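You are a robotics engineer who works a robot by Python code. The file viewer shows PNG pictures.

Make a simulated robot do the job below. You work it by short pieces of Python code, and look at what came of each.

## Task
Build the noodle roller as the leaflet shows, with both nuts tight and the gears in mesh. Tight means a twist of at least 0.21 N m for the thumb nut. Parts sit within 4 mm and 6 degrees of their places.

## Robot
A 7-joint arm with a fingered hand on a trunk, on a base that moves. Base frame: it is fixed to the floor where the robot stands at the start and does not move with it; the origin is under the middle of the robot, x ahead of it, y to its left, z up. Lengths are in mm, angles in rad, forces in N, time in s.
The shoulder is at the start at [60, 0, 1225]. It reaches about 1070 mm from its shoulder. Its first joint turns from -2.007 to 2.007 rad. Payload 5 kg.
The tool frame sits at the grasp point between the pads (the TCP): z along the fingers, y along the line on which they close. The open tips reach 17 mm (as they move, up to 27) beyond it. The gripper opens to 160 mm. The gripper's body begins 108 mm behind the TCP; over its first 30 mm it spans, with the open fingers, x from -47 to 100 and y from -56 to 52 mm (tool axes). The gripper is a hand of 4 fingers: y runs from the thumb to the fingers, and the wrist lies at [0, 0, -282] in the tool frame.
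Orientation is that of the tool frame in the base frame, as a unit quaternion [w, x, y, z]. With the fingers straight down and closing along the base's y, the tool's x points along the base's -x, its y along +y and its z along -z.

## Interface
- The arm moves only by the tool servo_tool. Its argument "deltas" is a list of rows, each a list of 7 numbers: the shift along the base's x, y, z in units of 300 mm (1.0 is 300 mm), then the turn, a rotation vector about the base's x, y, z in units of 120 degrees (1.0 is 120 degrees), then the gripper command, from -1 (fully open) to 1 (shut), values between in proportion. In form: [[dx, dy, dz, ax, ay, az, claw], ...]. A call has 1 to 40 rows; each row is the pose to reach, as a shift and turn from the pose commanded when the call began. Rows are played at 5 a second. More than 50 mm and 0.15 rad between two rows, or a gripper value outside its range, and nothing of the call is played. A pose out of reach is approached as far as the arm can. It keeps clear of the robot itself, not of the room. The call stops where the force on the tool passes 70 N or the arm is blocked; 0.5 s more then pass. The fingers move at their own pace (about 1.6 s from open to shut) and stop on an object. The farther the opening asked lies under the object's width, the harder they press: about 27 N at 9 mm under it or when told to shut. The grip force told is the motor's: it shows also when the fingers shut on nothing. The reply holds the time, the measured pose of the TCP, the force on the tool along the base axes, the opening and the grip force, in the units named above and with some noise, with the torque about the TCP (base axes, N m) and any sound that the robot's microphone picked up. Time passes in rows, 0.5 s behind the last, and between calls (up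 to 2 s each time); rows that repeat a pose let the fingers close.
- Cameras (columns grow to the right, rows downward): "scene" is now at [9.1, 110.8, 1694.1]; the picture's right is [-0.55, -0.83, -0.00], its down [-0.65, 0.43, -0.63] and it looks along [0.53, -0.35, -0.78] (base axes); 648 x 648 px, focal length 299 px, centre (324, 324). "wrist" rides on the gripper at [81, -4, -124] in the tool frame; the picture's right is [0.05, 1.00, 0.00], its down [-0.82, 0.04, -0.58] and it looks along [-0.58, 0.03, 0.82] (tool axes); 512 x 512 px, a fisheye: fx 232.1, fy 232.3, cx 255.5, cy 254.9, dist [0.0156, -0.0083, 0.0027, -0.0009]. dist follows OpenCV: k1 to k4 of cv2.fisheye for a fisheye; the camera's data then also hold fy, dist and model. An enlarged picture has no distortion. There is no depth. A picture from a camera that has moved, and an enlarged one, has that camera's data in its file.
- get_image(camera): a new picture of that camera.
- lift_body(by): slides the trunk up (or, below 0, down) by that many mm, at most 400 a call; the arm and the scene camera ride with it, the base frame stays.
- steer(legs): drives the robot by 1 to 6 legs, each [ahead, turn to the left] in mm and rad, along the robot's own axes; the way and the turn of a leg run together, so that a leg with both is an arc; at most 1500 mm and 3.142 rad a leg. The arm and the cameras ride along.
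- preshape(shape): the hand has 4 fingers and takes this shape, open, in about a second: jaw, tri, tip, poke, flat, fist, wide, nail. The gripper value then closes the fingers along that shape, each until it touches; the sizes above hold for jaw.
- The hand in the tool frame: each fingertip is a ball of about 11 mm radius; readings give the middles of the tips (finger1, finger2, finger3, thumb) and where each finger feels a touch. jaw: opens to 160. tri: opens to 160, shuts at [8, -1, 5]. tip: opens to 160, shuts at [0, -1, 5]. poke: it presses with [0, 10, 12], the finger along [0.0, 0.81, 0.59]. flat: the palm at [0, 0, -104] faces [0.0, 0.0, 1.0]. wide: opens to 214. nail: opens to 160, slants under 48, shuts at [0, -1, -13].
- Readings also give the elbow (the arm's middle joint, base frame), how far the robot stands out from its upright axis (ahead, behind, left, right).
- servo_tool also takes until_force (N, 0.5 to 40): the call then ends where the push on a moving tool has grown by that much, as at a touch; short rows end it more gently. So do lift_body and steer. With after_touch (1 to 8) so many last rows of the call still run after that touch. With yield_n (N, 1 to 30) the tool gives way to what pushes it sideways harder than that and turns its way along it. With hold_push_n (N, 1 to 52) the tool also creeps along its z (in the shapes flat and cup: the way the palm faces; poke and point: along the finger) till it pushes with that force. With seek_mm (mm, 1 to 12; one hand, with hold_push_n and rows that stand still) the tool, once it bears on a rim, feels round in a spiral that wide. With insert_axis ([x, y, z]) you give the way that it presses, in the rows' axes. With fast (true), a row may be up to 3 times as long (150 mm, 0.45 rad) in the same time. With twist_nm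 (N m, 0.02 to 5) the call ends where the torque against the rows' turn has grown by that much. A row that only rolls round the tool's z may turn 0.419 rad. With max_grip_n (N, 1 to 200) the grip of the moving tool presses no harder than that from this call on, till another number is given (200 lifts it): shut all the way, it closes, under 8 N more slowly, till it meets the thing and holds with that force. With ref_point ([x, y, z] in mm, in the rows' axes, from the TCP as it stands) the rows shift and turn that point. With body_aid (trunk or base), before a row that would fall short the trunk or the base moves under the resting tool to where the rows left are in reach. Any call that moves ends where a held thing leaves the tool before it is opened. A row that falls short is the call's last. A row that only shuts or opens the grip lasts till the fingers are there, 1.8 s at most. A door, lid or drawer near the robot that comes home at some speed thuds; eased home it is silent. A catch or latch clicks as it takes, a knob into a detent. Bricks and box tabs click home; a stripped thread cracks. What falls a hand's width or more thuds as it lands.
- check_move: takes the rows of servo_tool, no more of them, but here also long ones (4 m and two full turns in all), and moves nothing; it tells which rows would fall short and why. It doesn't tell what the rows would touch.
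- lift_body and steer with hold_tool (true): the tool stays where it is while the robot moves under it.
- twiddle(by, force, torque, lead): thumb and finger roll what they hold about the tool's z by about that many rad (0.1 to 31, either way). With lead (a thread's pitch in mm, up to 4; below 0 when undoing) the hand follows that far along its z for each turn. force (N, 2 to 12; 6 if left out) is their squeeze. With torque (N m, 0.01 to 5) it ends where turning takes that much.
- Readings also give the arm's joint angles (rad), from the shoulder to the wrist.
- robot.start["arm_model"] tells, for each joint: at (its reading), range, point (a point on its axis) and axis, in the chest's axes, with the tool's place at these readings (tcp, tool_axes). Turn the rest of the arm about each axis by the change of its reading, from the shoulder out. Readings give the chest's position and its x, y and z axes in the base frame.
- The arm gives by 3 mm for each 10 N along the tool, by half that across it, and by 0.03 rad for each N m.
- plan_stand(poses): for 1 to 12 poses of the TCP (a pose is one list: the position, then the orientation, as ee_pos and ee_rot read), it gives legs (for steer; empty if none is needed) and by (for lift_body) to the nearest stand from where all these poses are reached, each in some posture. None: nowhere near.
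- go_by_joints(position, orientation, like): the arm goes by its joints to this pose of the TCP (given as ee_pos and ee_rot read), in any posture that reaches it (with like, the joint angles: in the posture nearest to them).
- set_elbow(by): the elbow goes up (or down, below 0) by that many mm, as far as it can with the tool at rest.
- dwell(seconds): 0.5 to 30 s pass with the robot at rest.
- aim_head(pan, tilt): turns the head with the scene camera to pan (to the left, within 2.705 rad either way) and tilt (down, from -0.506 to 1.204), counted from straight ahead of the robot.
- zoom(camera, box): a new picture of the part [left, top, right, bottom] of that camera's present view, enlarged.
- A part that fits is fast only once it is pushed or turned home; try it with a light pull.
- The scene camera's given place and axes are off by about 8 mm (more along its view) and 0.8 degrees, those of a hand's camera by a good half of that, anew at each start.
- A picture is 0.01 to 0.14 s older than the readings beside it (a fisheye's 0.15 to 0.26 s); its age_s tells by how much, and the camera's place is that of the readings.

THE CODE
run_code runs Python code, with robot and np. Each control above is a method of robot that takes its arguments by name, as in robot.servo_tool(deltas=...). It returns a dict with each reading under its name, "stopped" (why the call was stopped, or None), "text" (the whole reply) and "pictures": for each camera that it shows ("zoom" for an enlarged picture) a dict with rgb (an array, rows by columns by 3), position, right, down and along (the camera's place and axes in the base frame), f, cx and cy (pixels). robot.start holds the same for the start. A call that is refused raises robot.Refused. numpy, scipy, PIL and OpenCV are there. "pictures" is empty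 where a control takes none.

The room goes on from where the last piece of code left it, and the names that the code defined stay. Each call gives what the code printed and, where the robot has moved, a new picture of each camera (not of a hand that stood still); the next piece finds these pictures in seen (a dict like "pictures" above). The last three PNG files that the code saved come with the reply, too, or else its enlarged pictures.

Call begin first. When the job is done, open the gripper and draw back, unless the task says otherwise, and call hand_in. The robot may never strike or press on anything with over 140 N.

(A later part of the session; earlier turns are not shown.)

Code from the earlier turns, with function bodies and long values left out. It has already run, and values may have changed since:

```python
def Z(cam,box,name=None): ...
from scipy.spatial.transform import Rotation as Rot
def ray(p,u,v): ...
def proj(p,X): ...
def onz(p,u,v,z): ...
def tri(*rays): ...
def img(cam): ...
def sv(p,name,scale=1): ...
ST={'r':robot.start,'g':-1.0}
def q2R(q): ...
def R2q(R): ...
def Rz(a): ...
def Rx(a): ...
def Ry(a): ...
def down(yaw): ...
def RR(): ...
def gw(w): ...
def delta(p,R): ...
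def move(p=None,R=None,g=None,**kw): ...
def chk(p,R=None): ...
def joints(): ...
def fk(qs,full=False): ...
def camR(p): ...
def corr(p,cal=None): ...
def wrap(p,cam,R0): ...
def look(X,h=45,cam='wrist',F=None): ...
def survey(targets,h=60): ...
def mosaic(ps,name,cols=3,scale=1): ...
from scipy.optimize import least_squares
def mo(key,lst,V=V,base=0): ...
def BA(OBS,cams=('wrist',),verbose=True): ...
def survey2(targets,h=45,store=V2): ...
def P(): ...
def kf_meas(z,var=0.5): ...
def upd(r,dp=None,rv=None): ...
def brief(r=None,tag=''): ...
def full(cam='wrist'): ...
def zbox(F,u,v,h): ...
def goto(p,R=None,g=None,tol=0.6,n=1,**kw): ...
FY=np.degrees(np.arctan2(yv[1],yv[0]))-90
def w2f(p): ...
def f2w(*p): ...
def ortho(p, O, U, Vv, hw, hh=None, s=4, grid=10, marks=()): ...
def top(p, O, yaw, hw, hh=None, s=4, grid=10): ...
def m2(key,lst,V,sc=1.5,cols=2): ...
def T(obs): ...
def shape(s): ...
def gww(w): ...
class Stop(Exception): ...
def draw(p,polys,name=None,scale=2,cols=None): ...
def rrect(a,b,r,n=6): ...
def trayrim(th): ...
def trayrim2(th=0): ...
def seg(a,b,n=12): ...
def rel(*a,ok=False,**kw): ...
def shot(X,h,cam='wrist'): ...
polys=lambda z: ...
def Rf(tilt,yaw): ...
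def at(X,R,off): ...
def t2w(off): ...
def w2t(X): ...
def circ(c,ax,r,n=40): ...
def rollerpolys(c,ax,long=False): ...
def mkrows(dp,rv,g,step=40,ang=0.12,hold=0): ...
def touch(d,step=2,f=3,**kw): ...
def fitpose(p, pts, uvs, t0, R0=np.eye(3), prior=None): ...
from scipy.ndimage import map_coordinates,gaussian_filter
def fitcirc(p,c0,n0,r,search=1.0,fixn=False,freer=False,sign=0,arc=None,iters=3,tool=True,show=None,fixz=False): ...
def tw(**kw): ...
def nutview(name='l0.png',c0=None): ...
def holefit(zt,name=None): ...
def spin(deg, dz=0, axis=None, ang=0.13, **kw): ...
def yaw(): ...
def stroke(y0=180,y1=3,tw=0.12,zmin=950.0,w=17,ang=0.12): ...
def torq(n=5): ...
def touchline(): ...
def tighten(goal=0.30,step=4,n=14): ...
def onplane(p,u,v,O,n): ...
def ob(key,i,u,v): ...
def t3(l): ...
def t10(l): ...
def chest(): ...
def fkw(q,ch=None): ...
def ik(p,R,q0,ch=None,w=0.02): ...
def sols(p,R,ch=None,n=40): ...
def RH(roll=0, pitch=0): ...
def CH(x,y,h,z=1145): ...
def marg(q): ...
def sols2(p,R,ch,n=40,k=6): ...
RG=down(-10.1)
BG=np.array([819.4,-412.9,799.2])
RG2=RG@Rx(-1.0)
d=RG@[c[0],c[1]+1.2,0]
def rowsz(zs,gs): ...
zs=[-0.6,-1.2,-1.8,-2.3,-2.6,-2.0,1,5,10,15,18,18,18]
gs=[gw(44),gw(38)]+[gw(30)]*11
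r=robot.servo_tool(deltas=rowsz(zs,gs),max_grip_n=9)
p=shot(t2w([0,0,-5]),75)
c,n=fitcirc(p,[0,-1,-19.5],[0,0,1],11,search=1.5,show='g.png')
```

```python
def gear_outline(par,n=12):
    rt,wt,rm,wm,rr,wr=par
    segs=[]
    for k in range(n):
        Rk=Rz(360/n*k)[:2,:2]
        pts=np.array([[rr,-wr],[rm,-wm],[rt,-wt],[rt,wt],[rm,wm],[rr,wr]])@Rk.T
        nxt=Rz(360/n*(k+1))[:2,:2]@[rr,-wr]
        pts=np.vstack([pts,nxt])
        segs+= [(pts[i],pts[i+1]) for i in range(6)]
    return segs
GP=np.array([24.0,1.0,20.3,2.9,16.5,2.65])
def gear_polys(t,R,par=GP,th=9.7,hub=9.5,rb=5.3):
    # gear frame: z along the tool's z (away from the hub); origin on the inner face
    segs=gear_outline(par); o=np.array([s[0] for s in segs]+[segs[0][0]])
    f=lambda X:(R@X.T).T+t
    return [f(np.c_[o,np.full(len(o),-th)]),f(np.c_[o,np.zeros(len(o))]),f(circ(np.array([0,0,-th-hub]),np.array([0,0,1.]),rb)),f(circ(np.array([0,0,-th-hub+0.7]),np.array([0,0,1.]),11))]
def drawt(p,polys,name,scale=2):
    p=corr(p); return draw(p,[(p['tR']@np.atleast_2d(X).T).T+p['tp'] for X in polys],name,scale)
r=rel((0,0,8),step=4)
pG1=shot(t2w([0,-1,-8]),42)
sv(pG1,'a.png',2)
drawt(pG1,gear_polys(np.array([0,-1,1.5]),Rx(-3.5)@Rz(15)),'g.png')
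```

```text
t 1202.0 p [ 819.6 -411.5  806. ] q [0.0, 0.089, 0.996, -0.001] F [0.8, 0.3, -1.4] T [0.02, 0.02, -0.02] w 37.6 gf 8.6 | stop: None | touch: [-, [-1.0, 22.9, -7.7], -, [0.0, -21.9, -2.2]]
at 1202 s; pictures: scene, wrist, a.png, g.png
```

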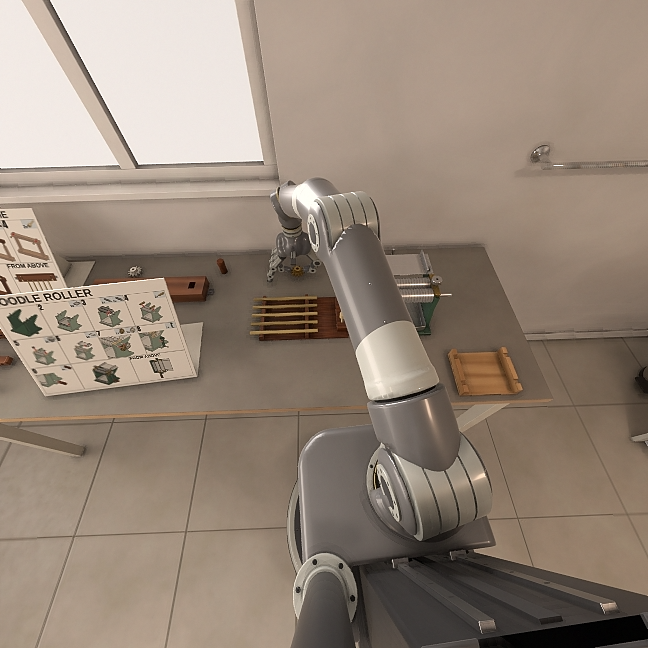

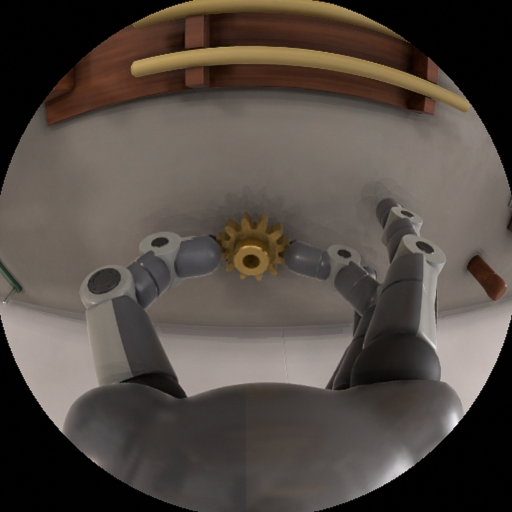

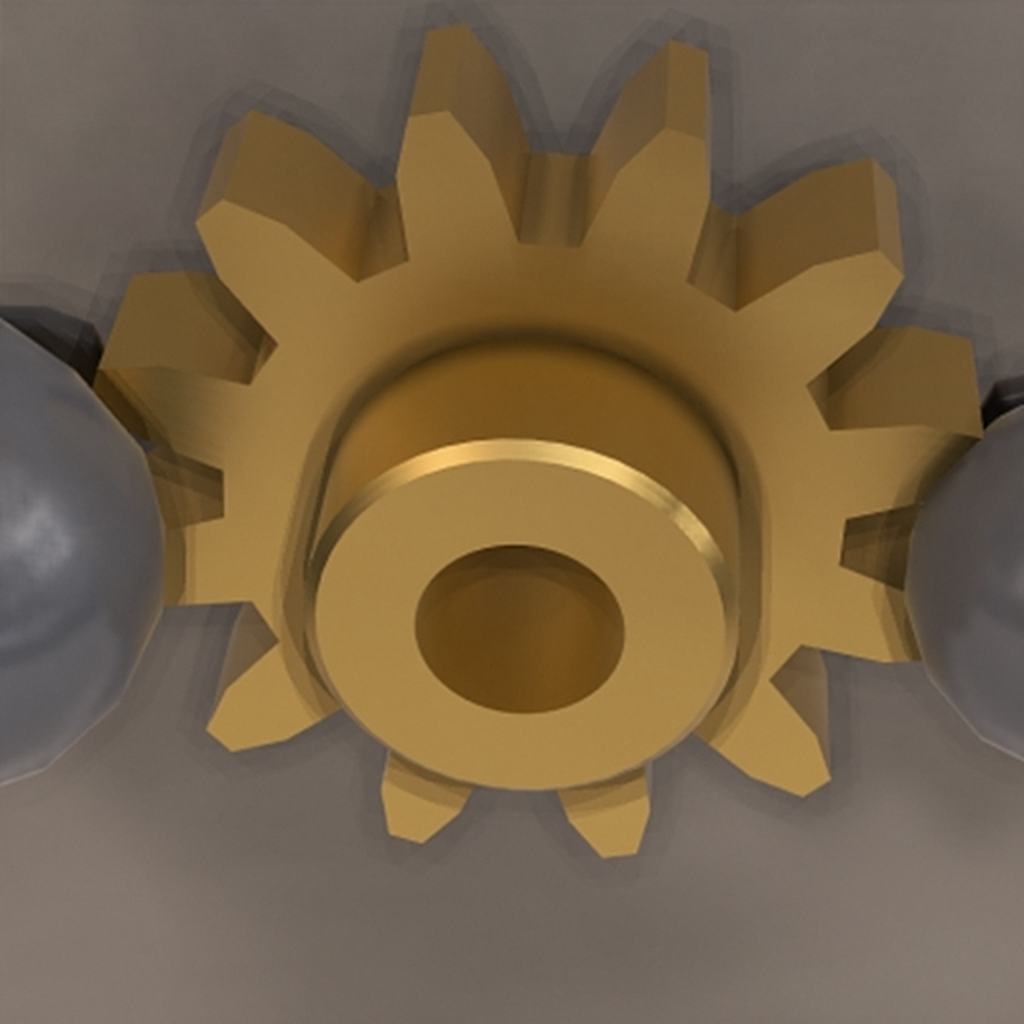

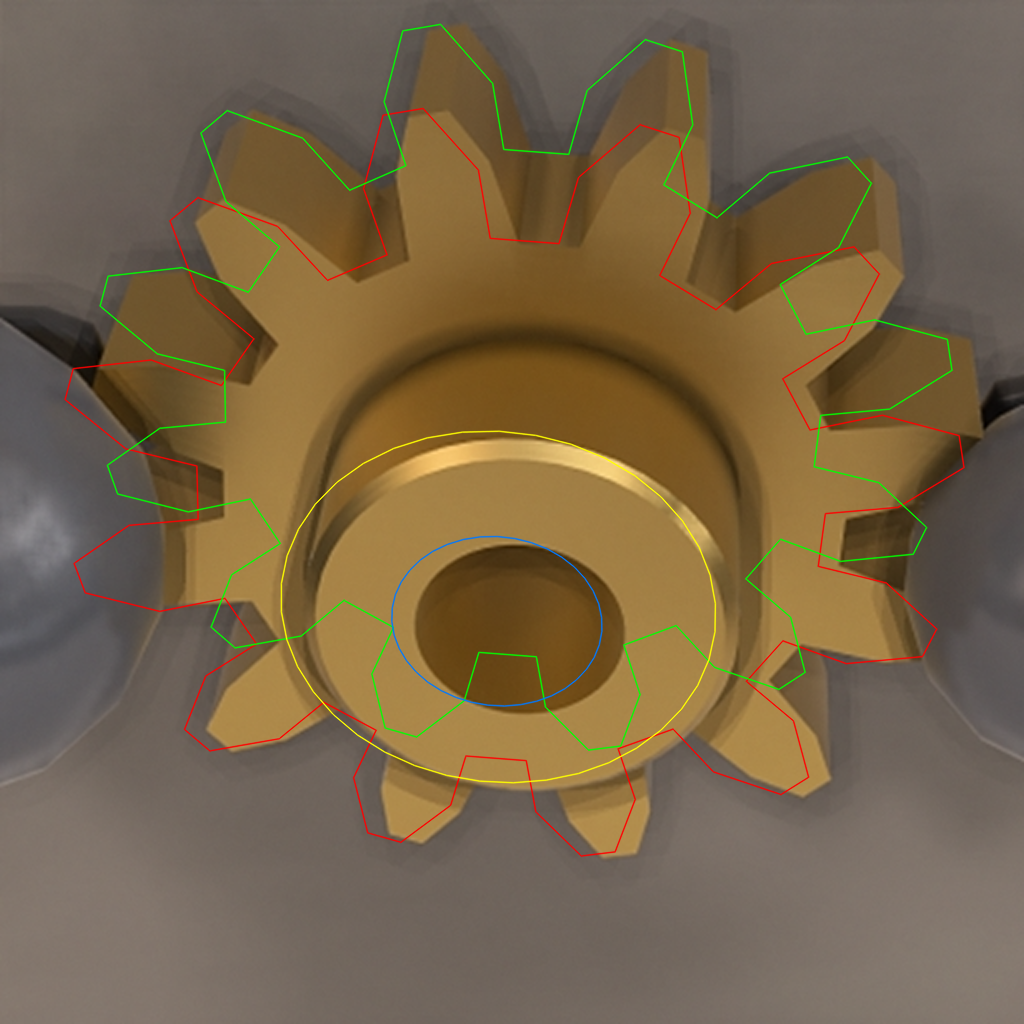

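```python
def edgefit(p,model,t,R,ex0=None,search=(14,8,4,3),tool=True,free=None,prior=None,vis=None):
    # model(ex)-> points N x 3, tangents N x 3 (own frame); pose in the tool frame (or the base frame)
    p=corr(p); rgb=p['rgb'].astype(float); G=[gaussian_filter(rgb[...,i],0.9) for i in range(3)]
    tR,tp=(p['tR'],p['tp']) if tool else (np.eye(3),np.zeros(3))
    ex0=np.zeros(0) if ex0 is None else np.array(ex0,float); x=np.r_[t,0,0,0,ex0]; x0=x.copy()
    def pr(x,d=0):
        X,Tn=model(x[6:]); Rr=Rot.from_rotvec(x[3:6]).as_matrix()@R
        return proj(p,(tR@((Rr@(X+d*Tn).T).T+x[:3]).T).T+tp)
    for s in search:
        uv=pr(x); tg=pr(x,0.1)-uv; tg/=np.linalg.norm(tg,axis=1)[:,None]; nn=np.c_[-tg[:,1],tg[:,0]]
        ss=np.linspace(-s,s,int(8*s+1)); Q=uv[:,None]+ss[None,:,None]*nn[:,None]
        gr=np.sqrt(sum(np.gradient(map_coordinates(g,[Q[...,1],Q[...,0]],order=1,mode='nearest'),axis=1)**2 for g in G))
        k=np.argmax(gr*(1-0.3*(ss/s)**2),1); E=Q[np.arange(len(k)),k]; w=np.clip(gr.max(1)/1.0,0,1)
        def res(x):
            r=((pr(x)-E)*nn).sum(1)*w
            if prior is not None: r=np.r_[r,(x-x0)/np.array(prior)]
            return r
        so=least_squares(res,x,loss='cauchy',f_scale=max(0.5,s/6)); x=so.x
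    Rr=Rot.from_rotvec(x[3:6]).as_matrix()@R
    print('t',x[:3].round(2),'axis',Rr[:,2].round(3),'ex',x[6:].round(2),'med',np.median(np.abs(so.fun)).round(2))
    return x[:3],Rr,x[6:]
def gear_model(rb=5.3,fit=False,top=(0,1,10,11,4,5,6,7),bot=(0,1,10,11)):
    # teeth at 15+30k deg in the own frame; +x faces the camera
    def m(ex):
        par=GP.copy(); th,hub,r=GD['th'],GD['hub'],rb
        if fit: th,hub,r=ex[:3]; par[1:]=ex[3:8]
        segs=gear_outline(par); X=[];Tn=[]; R15=Rz(15)[:2,:2]
        for k in range(12):
            for i in range(6):
                a,b=segs[6*k+i]; a=R15@a;b=R15@b; d=(b-a)/np.linalg.norm(b-a)
                for s in (0.25,0.5,0.75):
                    c=a+(b-a)*s
                    if k in top and not (k in(4,5,6,7) and i in (0,4,5)): X.append([*c,-th]);Tn.append([*d,0])
                    if k in bot and i==2: X.append([*c,0]);Tn.append([*d,0])
                if k in bot and i in (2,3) :
                    for z in (0.25,0.5,0.75): X.append([*a,-th*z]);Tn.append([0,0,1])
        for a in np.radians(np.arange(0,360,10.)):
            X.append([r*np.cos(a),r*np.sin(a),-th-hub]);Tn.append([-np.sin(a),np.cos(a),0])
        return np.array(X),np.array(Tn)
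    return m
GD={'th':9.7,'hub':9.5}
t,R,ex_=edgefit(pG1,gear_model(fit=True),[0,0.2,1.5],Rx(-3.5),ex0=[9.7,9.5,5.3,*GP[1:]])
drawt(pG1,gear_polys(t,R@Rz(15),np.r_[24,ex_[3:8]],ex_[0],ex_[1],ex_[2]),'g.png')
print(np.degrees(Rot.from_matrix(R).as_rotvec()).round(2))
```

```text
t [0.05 0.3  1.64] axis [0.002 0.066 0.998] ex [ 9.97 10.    5.28  1.02 21.03  2.33 16.31  2.82] med 0.02
[-3.76  0.11 -0.02]
at 1202 s; pictures: g.png
```

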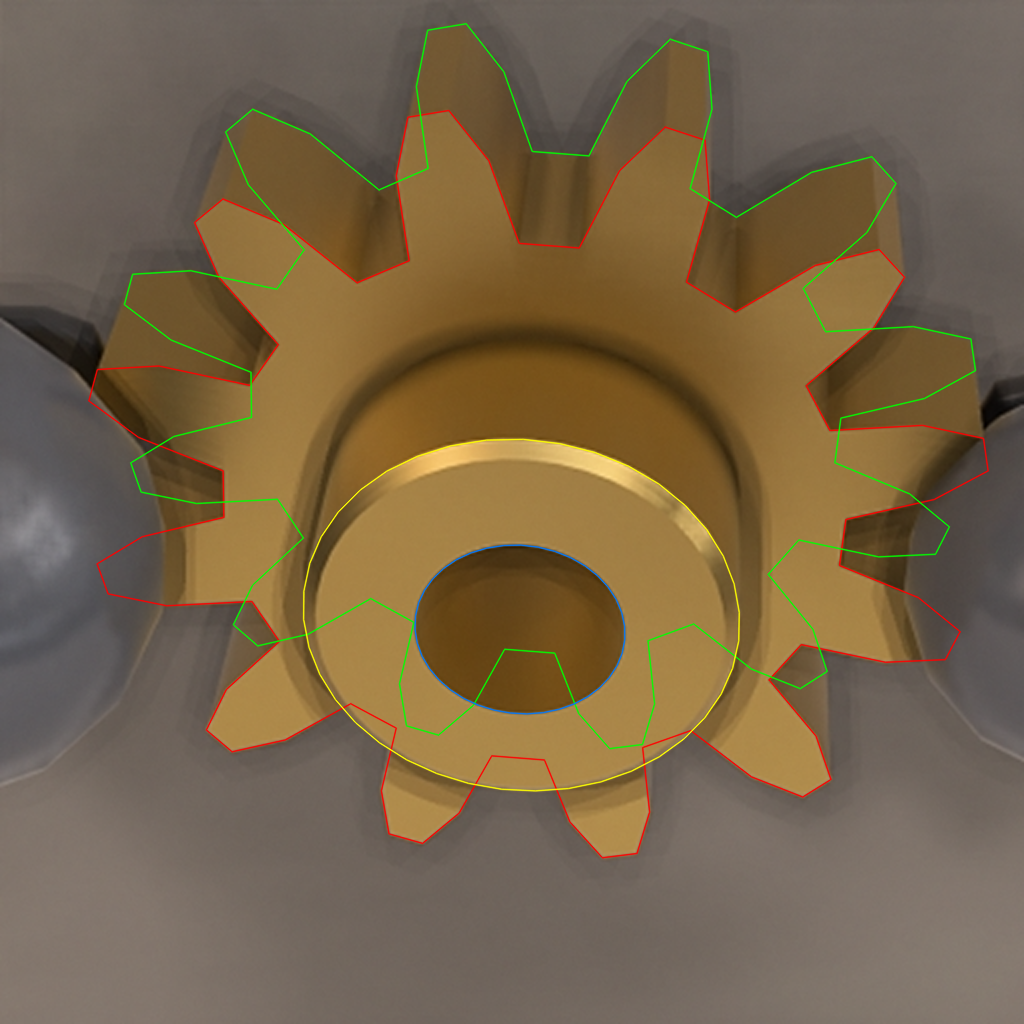

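```python
GP=np.array([24,1.02,21.03,2.33,16.31,2.82]); GD.update(th=10.0,hub=10.0)
GT,GR=t,R
def gfit(rb=5.29,show=None):
    global GT,GR
    p=shot(t2w([0,-1,-8]),46)
    GT,GR,_=edgefit(p,gear_model(rb),GT,GR); print('rot',np.degrees(Rot.from_matrix(GR).as_rotvec()).round(2),'w',ST['r']['grip_width'],ST['r']['gripper_force'],touchline())
    if show: drawt(p,gear_polys(GT,GR@Rz(15),GP,10,10,rb),show,1.5)
    return p
upd(robot.dwell(seconds=15)); gfit()
r=rel((0,0,1),g=gw(20),hold=4,max_grip_n=13); gfit()
rows=[[a*10/300,b*10/300,c*8/300,0,0,0,gw(20)] for a,b,c in [(1,0,0),(-1,0,0),(1,0,0),(-1,0,0),(0,1,0),(0,-1,0),(0,1,0),(0,-1,0),(0,0,1),(0,0,0),(0,0,1),(0,0,0),(0,0,1),(0,0,0),(0,0,0)]]
r=robot.servo_tool(deltas=rows); upd(r); brief(r); gfit()
upd(robot.dwell(seconds=15)); gfit(show='g.png')
```

```text
t [0.03 0.31 1.65] axis [0.001 0.066 0.998] ex [] med 0.01
rot [-3.77  0.06 -0.01] w 37.6 8.6 ['touch: [-, [0.1, 22.9, -7.4], -, [-0.1, -22.7, -2.9]]']
 t 1219.0 p [ 819.6 -411.2  807.3] q [0.0, 0.089, 0.996, -0.001] F [-0.1, -0.5, -1.6] T [-0.02, 0.03, 0.01] w 36.3 gf 12.7 | stop: None | mean force: [-0.17, 0.18, -1.17] ; touch: [-, [-0.5, 24.4, -6.2], -, [0.6, -23.0, -2.4]]
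t [0.04 0.83 2.19] axis [0.001 0.052 0.999] ex [] med 0.02
rot [-2.96  0.07 -0.02] w 36.3 13.1 ['touch: [-, [-0.4, 23.6, -5.7], -, [-0.2, -23.1, -2.1]]']
 t 1223.0 p [ 818.5 -410.1  807.7] q [0.0, 0.089, 0.996, -0.001] F [0.2, 0.5, -1.6] T [0.0, 0.03, 0.0] w 36.3 gf 13.0 | stop: None | touch: [-, [0.3, 23.2, -5.1], -, [-0.2, -23.4, -1.7]]
t [0.03 0.81 2.21] axis [0.001 0.058 0.998] ex [] med 0.01
rot [-3.3   0.08 -0.01] w 36.3 12.6 ['touch: [-, [0.5, 24.1, -5.8], -, [0.3, -23.1, -1.5]]']
t [-0.    0.57  2.17] axis [0.001 0.065 0.998] ex [] med 0.01
rot [-3.72  0.08 -0.01] w 36.6 13.0 ['touch: [-, [0.3, 23.4, -4.9], -, [0.2, -23.1, -2.0]]']
at 1239 s; pictures: scene, wrist, g.png
```

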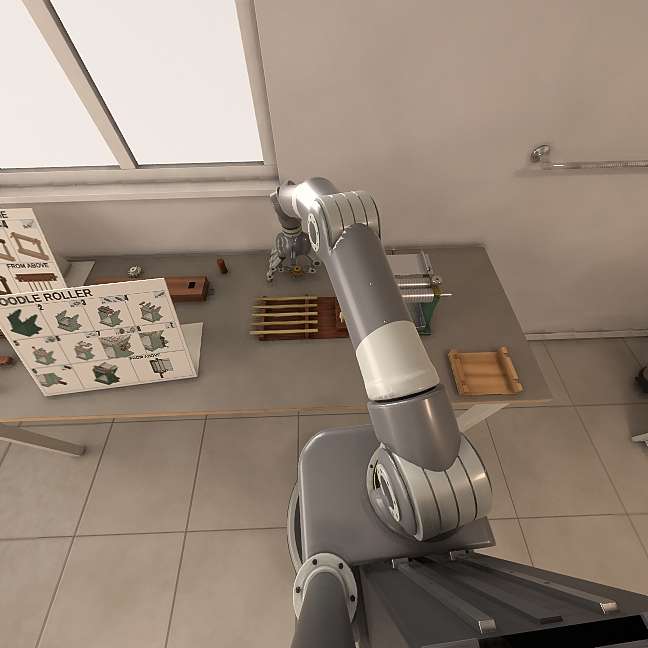

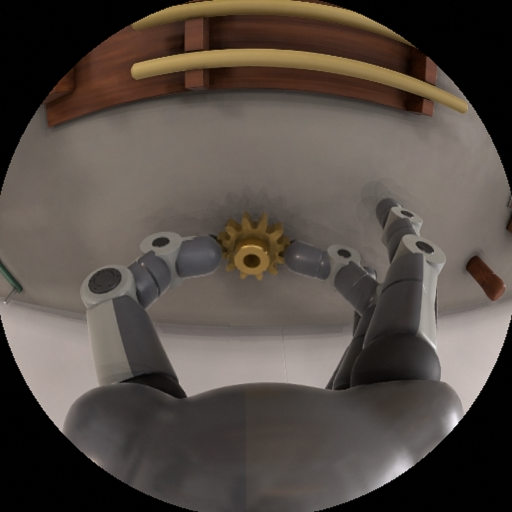

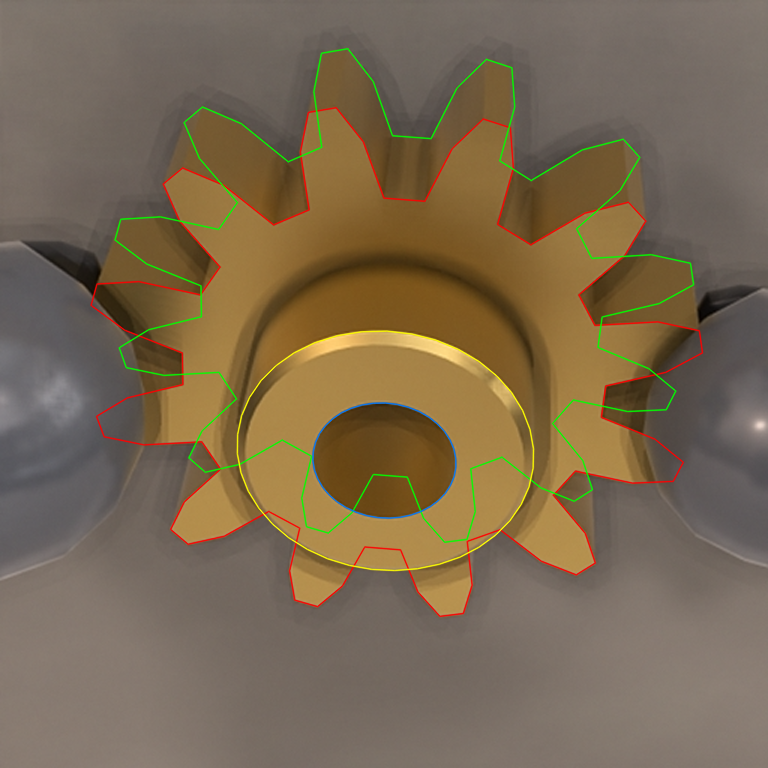

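```python
r=rel((0,0,120),step=25,q=True)
r=move((700,-470,1040),step=35,q=True)
r=move((500,-555,1060),step=35); joints(); gfit()
upd(robot.aim_head(pan=-1.2,tilt=0.9)); S=full('scene'); sv(S,'s.png',1.5)
```

```text
t 1245.3 p [ 501.3 -556.6 1059.7] q [0.0, 0.089, 0.996, 0.001] F [-0.4, 0.0, -0.6] T [-0.03, 0.0, 0.01] w 36.1 gf 12.6 | stop: None | touch: [-, [0.5, 24.5, -4.8], -, [0.8, -23.0, -2.3]]
J [0.065, 0.01, 0.068, 2.157, -0.312, 1.141, -1.758] elbow [152.9, -538.9, 1532.3] trunk [-752.0, 238.0] xy [51.5, -533.7, -0.056] out [508.0, 302.0, 345.0, 345.0]
t [-0.12  0.2   2.14] axis [0.    0.071 0.997] ex [] med 0.03
rot [-4.08  0.03 -0.03] w 36.1 13.0 ['touch: [-, [0.0, 22.5, -4.9], -, [0.5, -22.9, -1.7]]']
at 1248 s; pictures: scene, wrist, s.png
```

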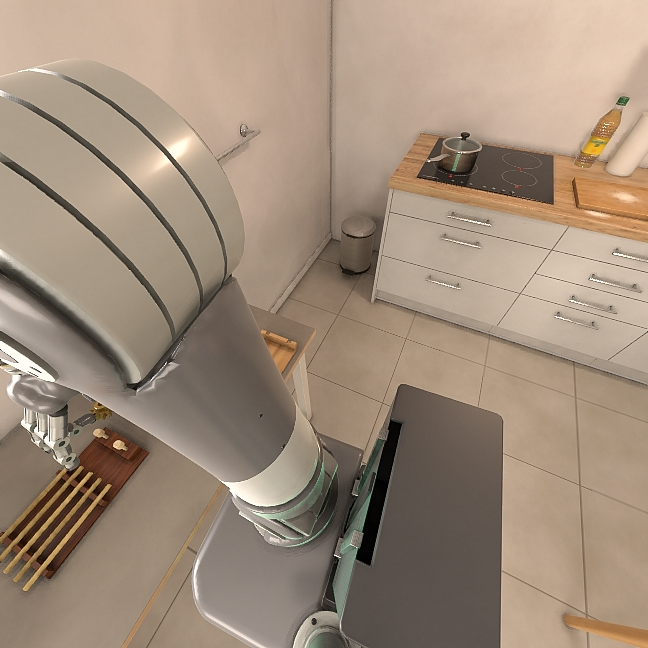

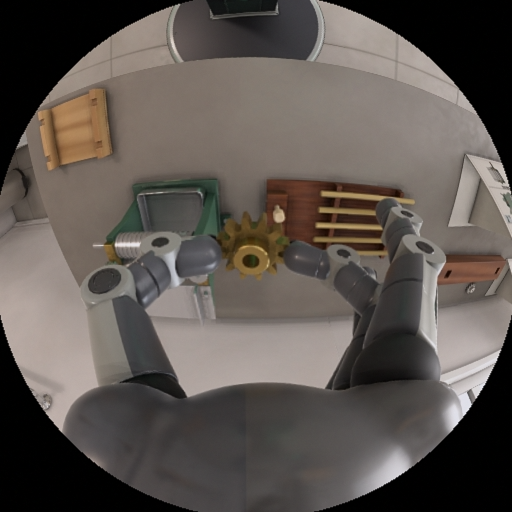

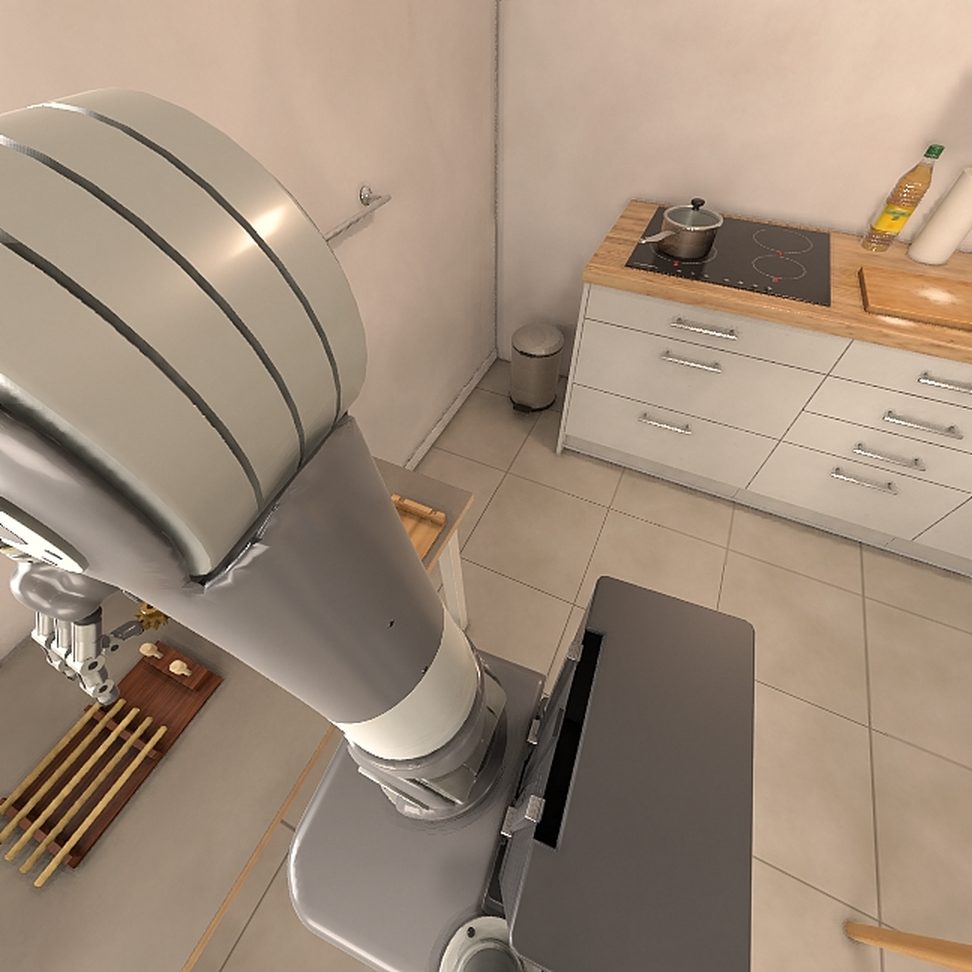

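```python
for nm,u,v,z in [('counter L',560,452,0),('counter R',960,570,0),('leg foot',462,628,0),('table corner',472,494,780),('chair',848,930,800)]:
    print(nm,onz(S,u/1.5,v/1.5,z).round(0))
upd(robot.aim_head(pan=-0.1,tilt=1.0))
r=robot.steer(legs=[[-100,0],[0,-1.5]]); upd(r); brief(r); joints()
r=robot.steer(legs=[[390,0]]); upd(r); brief(r); joints()
gfit()
```

```text
counter L [  141. -1977.     0.]
counter R [-1513. -1841.     0.]
leg foot [  298. -1006.     0.]
table corner [  252. -1044.   780.]
chair [-448. -509.  800.]
 t 1254.1 p [ -70.  -976.5 1059.3] q [0.001, 0.765, 0.644, 0.0] F [0.2, 0.3, -1.4] T [0.02, 0.02, -0.02] w 36.0 gf 12.8 | stop: None | touch: [-, [0.1, 22.2, -3.6], -, [0.6, -22.7, -1.3]]
J [0.065, 0.009, 0.068, 2.157, -0.312, 1.143, -1.758] elbow [-55.1, -632.0, 1528.5] trunk [-752.0, 238.0] xy [-47.8, -526.6, -1.623] out [508.0, 302.0, 345.0, 345.0]
 t 1256.8 p [  -92.5 -1362.1  1058.6] q [-0.001, 0.767, 0.642, 0.0] F [0.0, -0.2, -1.4] T [0.02, -0.02, 0.0] w 36.1 gf 13.1 | stop: None | touch: [-, [-0.2, 23.8, -3.7], -, [-0.3, -23.5, -1.6]]
J [0.065, 0.009, 0.068, 2.157, -0.312, 1.143, -1.758] elbow [-76.4, -1013.0, 1530.2] trunk [-752.0, 238.0] xy [-68.7, -911.6, -1.631] out [509.0, 302.0, 345.0, 345.0]
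t [-0.52  0.35  2.33] axis [-0.001  0.067  0.998] ex [] med 0.02
rot [-3.83 -0.07 -0.06] w 36.1 13.2 ['touch: [-, [0.2, 23.9, -4.6], -, [0.3, -23.0, -2.0]]']
at 1257 s; pictures: scene, wrist, 1256_zoom.png
```

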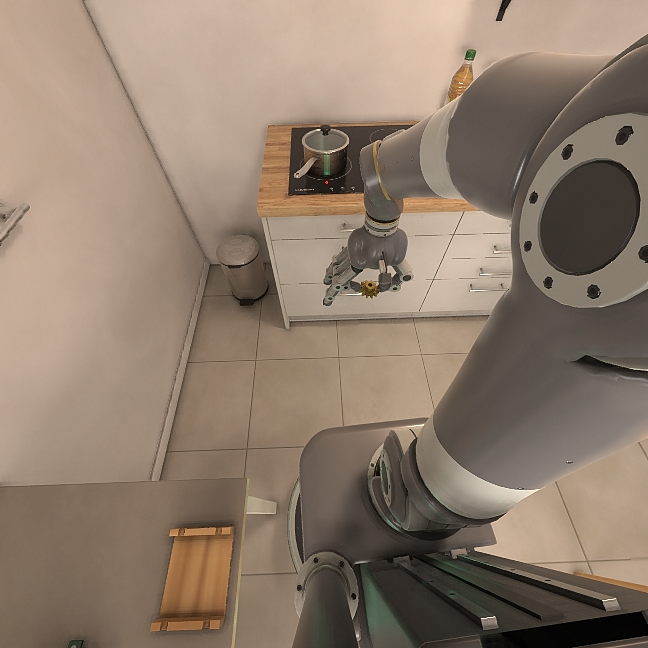

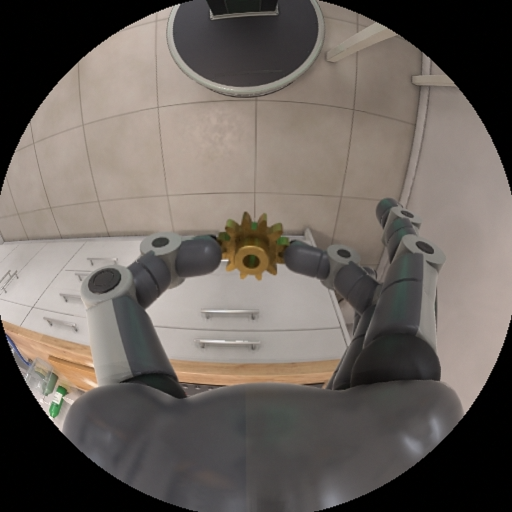

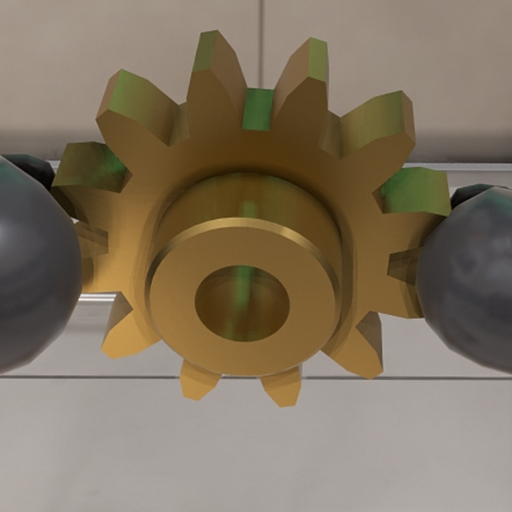

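```python
upd(robot.aim_head(pan=-1.7,tilt=0.9)); S=full('scene'); sv(S,'s.png',1.5)
bx=np.array(ST['r']['robot x, y, heading'])
draw(S,[circ(np.array([bx[0],bx[1],z]),np.array([0,0,1.]),350) for z in (0,400,800)],'s.png',1.5)
```

```text
at 1259 s; pictures: scene, wrist, s.png
```

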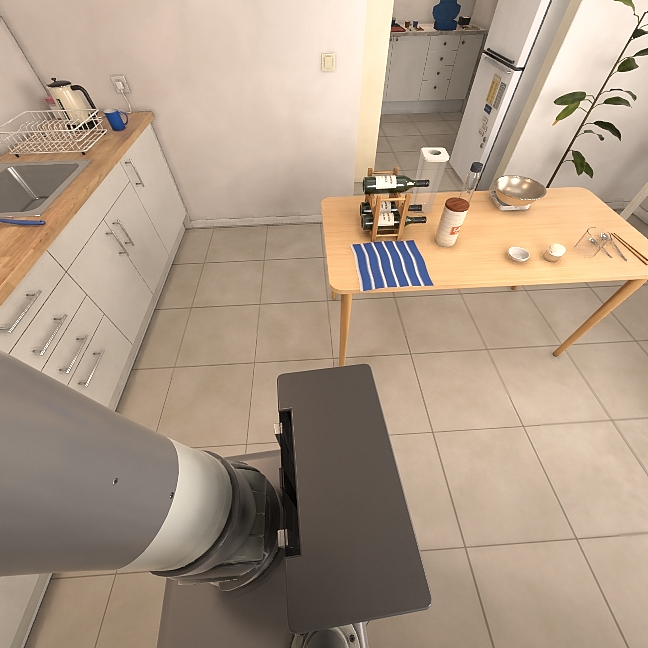

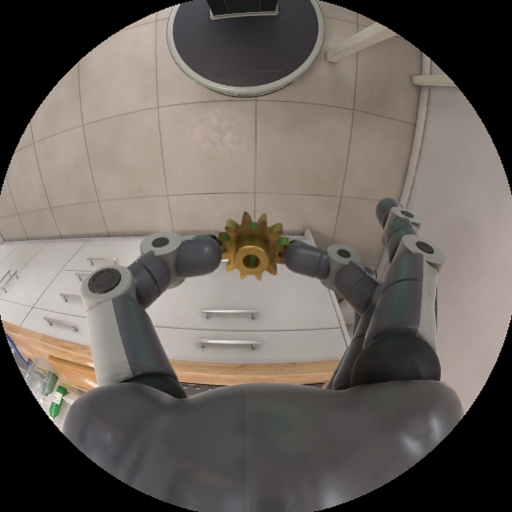

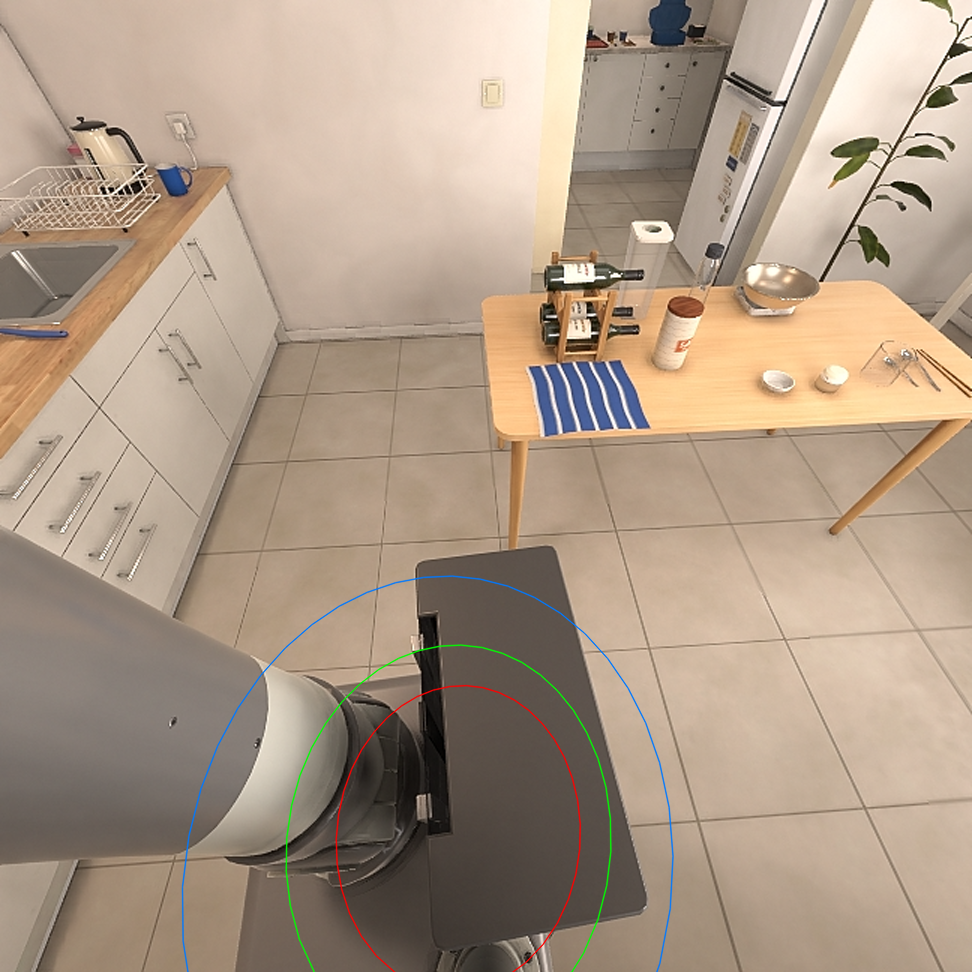

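```python
upd(robot.aim_head(pan=-0.1,tilt=1.0))
r=robot.steer(legs=[[0,1.55]]); upd(r); brief(r); joints(); gfit()
def RI(roll=0,pitch=0):
    # hand pose that lays the held part's axis on the shaft's axis
    return RH(roll,pitch)@GR.T
def path(ps,q=None):
    q=np.array(ST['r']['joint angles']) if q is None else q; p0,R0=P(),RR()
    for p1,R1 in ps:
        rv=Rot.from_matrix(R1@R0.T).as_rotvec()
        for s in np.linspace(0.1,1,10):
            q,e=ik(p0+(np.array(p1)-p0)*s,Rot.from_rotvec(rv*s).as_matrix()@R0,q)
        print(q.round(2),round(e,3),fkw(q)[2][3].round(0),'wrist',fkw(q)[2][5].round(0)); p0,R0=np.array(p1,float),R1
    return q
path([(f2w(-60,-220,1030),down(FY)),(f2w(-40,-200,980),RH(0,45)),(f2w(-21,-170,930),RH()),(f2w(-21,-90,906),RH())]);
```

```text
t 1265.4 p [ 380.2 -948.  1060.1] q [-0.001, 0.104, 0.995, -0.001] F [0.0, 0.0, -1.1] T [0.04, -0.04, 0.02] w 36.0 gf 13.3 | stop: None | touch: [-, [0.2, 24.0, -3.7], -, [0.1, -23.8, -1.8]]
J [0.063, 0.009, 0.068, 2.159, -0.314, 1.143, -1.756] elbow [31.2, -920.2, 1528.2] trunk [-752.0, 238.0] xy [-65.8, -909.7, -0.081] out [507.0, 302.0, 345.0, 345.0]
t [-0.8   0.47  2.19] axis [-0.006  0.063  0.998] ex [] med 0.02
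rot [-3.64 -0.33 -0.06] w 36.0 13.6 ['touch: [-, [0.1, 23.6, -3.5], -, [-0.1, -22.8, -1.6]]']
[ 0.02  0.35  0.09  1.79 -0.36  1.17 -1.75] 0.0 [ 161. -931. 1492.] wrist [ 513. -930. 1312.]
[ 0.53  0.64  0.34  1.77  0.33  1.24 -2.53] 0.0 [  210. -1057.  1431.] wrist [  509. -1111.  1179.]
[ 0.75  1.27  0.56  1.51  0.37  1.64 -2.99] 0.0 [  260. -1185.  1225.] wrist [  521. -1165.   930.]
[ 0.65  1.31  0.59  1.54  0.51  1.48 -3.  ] 0.0 [  288. -1158.  1209.] wrist [  532. -1086.   906.]
at 1266 s; pictures: scene, wrist, 1265_zoom.png
```

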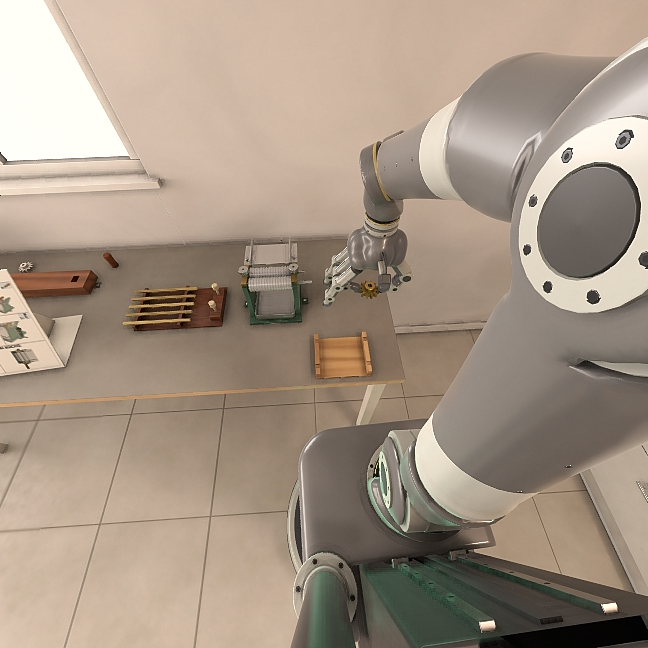

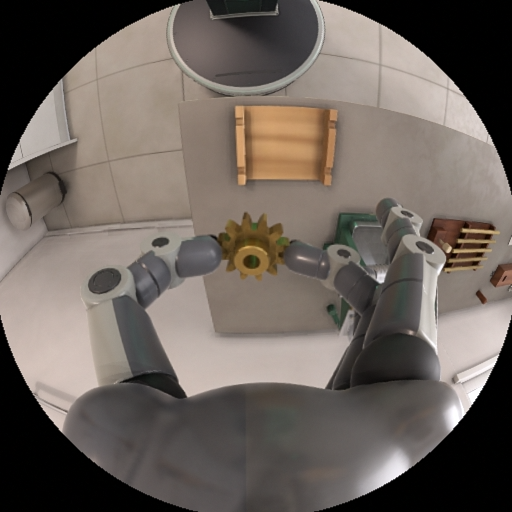

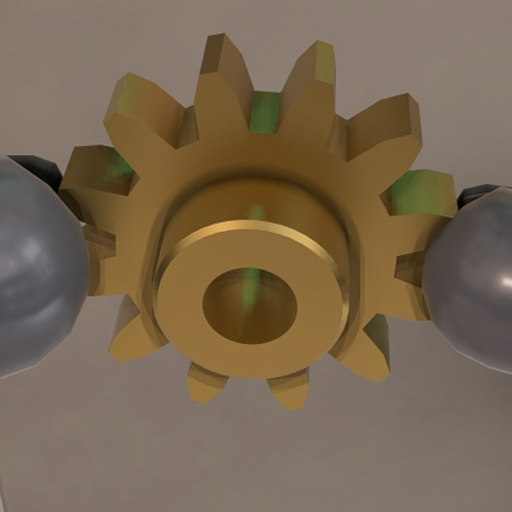

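```python
r=move(f2w(-60,-220,1030),down(FY),step=35); joints()
chk(f2w(-40,-200,980),RH(0,45))
r=move(f2w(-40,-200,980),RH(0,45),step=30,ang=0.1); joints(); gfit()
chk(f2w(-21,-170,930),RH())
```

```text
t 1267.6 p [ 512.9 -929.9 1030.3] q [0.002, 0.064, 0.998, 0.001] F [-0.6, -0.2, -0.5] T [-0.04, -0.02, 0.0] w 36.0 gf 12.8 | stop: None | touch: [-, [-1.0, 24.5, -4.6], -, [0.2, -23.6, -1.9]]
J [0.024, 0.351, 0.098, 1.799, -0.354, 1.161, -1.758] elbow [159.8, -930.8, 1493.1] trunk [-752.0, 238.0] xy [-65.9, -909.7, -0.081] out [634.0, 302.0, 345.0, 345.0]
chk every row is in reach
fingertips at the last pose, as now bent (base frame): [[514.0, -840.0, 1043.0], [536.0, -899.0, 1009.0], [573.0, -848.0, 1043.0], [531.0, -943.0, 967.0]]
 t 1270.5 p [ 536.2 -913.3  980.2] q [0.023, 0.062, 0.922, 0.383] F [0.5, 1.0, -1.2] T [-0.01, -0.01, 0.02] w 36.0 gf 12.9 | stop: None | touch: [-, [-0.3, 23.9, -3.3], -, [0.3, -22.8, -2.5]]
J [0.538, 0.641, 0.342, 1.768, 0.321, 1.236, -2.529] elbow [208.0, -1058.4, 1432.9] trunk [-752.0, 238.0] xy [-65.8, -909.7, -0.081] out [660.0, 302.0, 345.0, 345.0]
t [-0.74  0.44  2.31] axis [-0.011  0.064  0.998] ex [] med 0.02
rot [-3.67 -0.61 -0.1 ] w 36.0 13.0 ['touch: [-, [-0.7, 24.3, -4.8], -, [-0.9, -23.4, -1.3]]']
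chk every row is in reach
fingertips at the last pose, as now bent (base frame): [[527.0, -877.0, 1024.0], [555.0, -896.0, 960.0], [586.0, -884.0, 1024.0], [555.0, -898.0, 899.0]]
at 1271 s; pictures: scene, wrist, 1272_zoom.png
```

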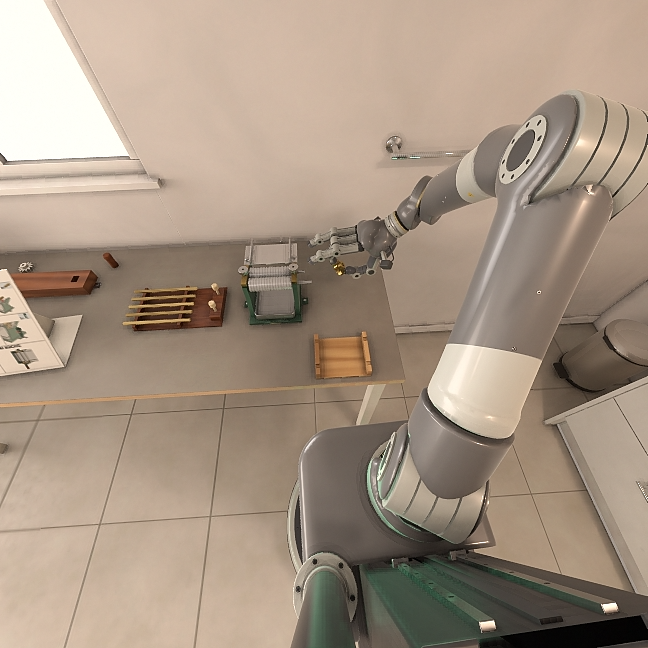

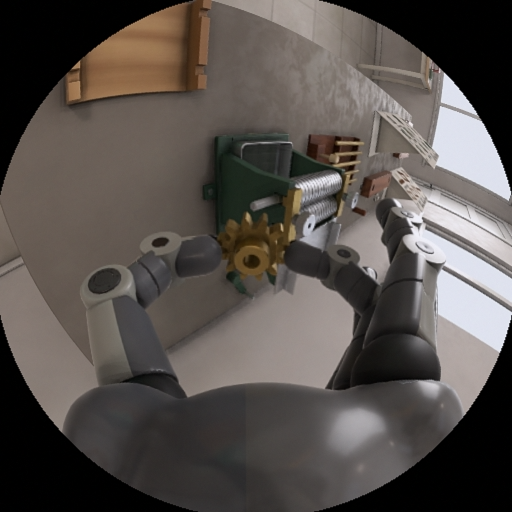

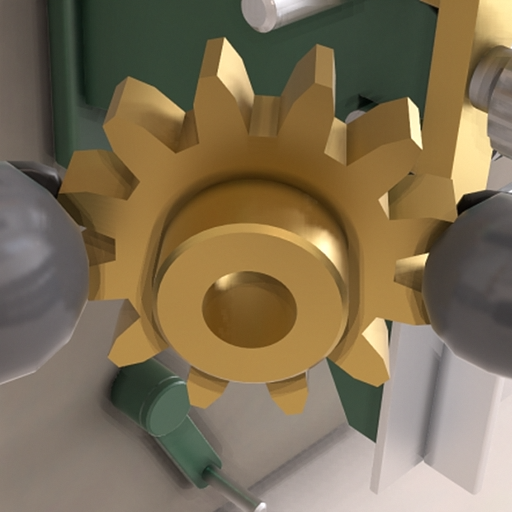

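```python
r=upd(robot.set_elbow(by=-90)); joints()
Rt=RI()
r=move(at(f2w(-21,-175,915),Rt,GT),Rt,step=30,ang=0.1); joints()
if ST['r']['joint angles'][6]<-2.75:
    r=upd(robot.set_elbow(by=-70)); joints()
gfit()
Rt=RI()
r=goto(at(f2w(-21,-165,906),Rt,GT),Rt,step=15); joints()
pS=shot(f2w(0,-105,906),60); 
def shaftpolys(dx=0,dz=0):
    return [circ(f2w(-21+dx,-123,906+dz),ey_,5),circ(f2w(-21+dx,-85,906+dz),ey_,5),circ(f2w(21+dx,-103,906+dz),ey_,4),circ(f2w(21+dx,-85,906+dz),ey_,4)]
ey_=Rz(FY)@[0,1.,0]; ex_=Rz(FY)@[1.,0,0]
draw(pS,shaftpolys(),'g.png',2)
```

```text
J [1.051, 0.981, 1.117, 1.77, -0.368, 1.058, -1.902] elbow [163.0, -1200.2, 1345.5] trunk [-752.0, 238.0] xy [-65.8, -909.7, -0.081] out [652.0, 302.0, 345.0, 356.0]
 t 1275.6 p [ 555.  -893.   915.7] q [0.04, 0.044, 0.728, 0.683] F [0.2, -0.2, -0.5] T [0.02, 0.02, 0.01] w 36.0 gf 12.5 | stop: None | touch: [-, [0.1, 24.1, -4.1], -, [-0.4, -22.6, -1.8]]
J [1.093, 1.658, 1.159, 1.494, -0.297, 1.323, -2.375] elbow [169.3, -1256.8, 1092.7] trunk [-752.0, 238.0] xy [-65.8, -909.7, -0.081] out [677.0, 302.0, 345.0, 399.0]
t [-0.65  0.38  2.54] axis [-0.012  0.064  0.998] ex [] med 0.03
rot [-3.65 -0.71 -0.1 ] w 36.0 12.8 ['touch: [-, [-0.3, 23.6, -4.0], -, [-0.1, -23.3, -3.0]]']
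 t 1276.9 p [ 557.5 -883.7  905.4] q [0.04, 0.044, 0.728, 0.683] F [0.3, 0.1, -0.9] T [0.04, -0.01, 0.02] w 36.0 gf 13.1 | stop: None | touch: [-, [0.1, 23.8, -4.5], -, [0.3, -23.4, -2.4]]
J [1.077, 1.674, 1.154, 1.489, -0.295, 1.304, -2.377] elbow [175.8, -1252.4, 1089.5] trunk [-752.0, 238.0] xy [-65.8, -909.7, -0.081] out [679.0, 302.0, 345.0, 395.0]
at 1277 s; pictures: scene, wrist, g.png
```

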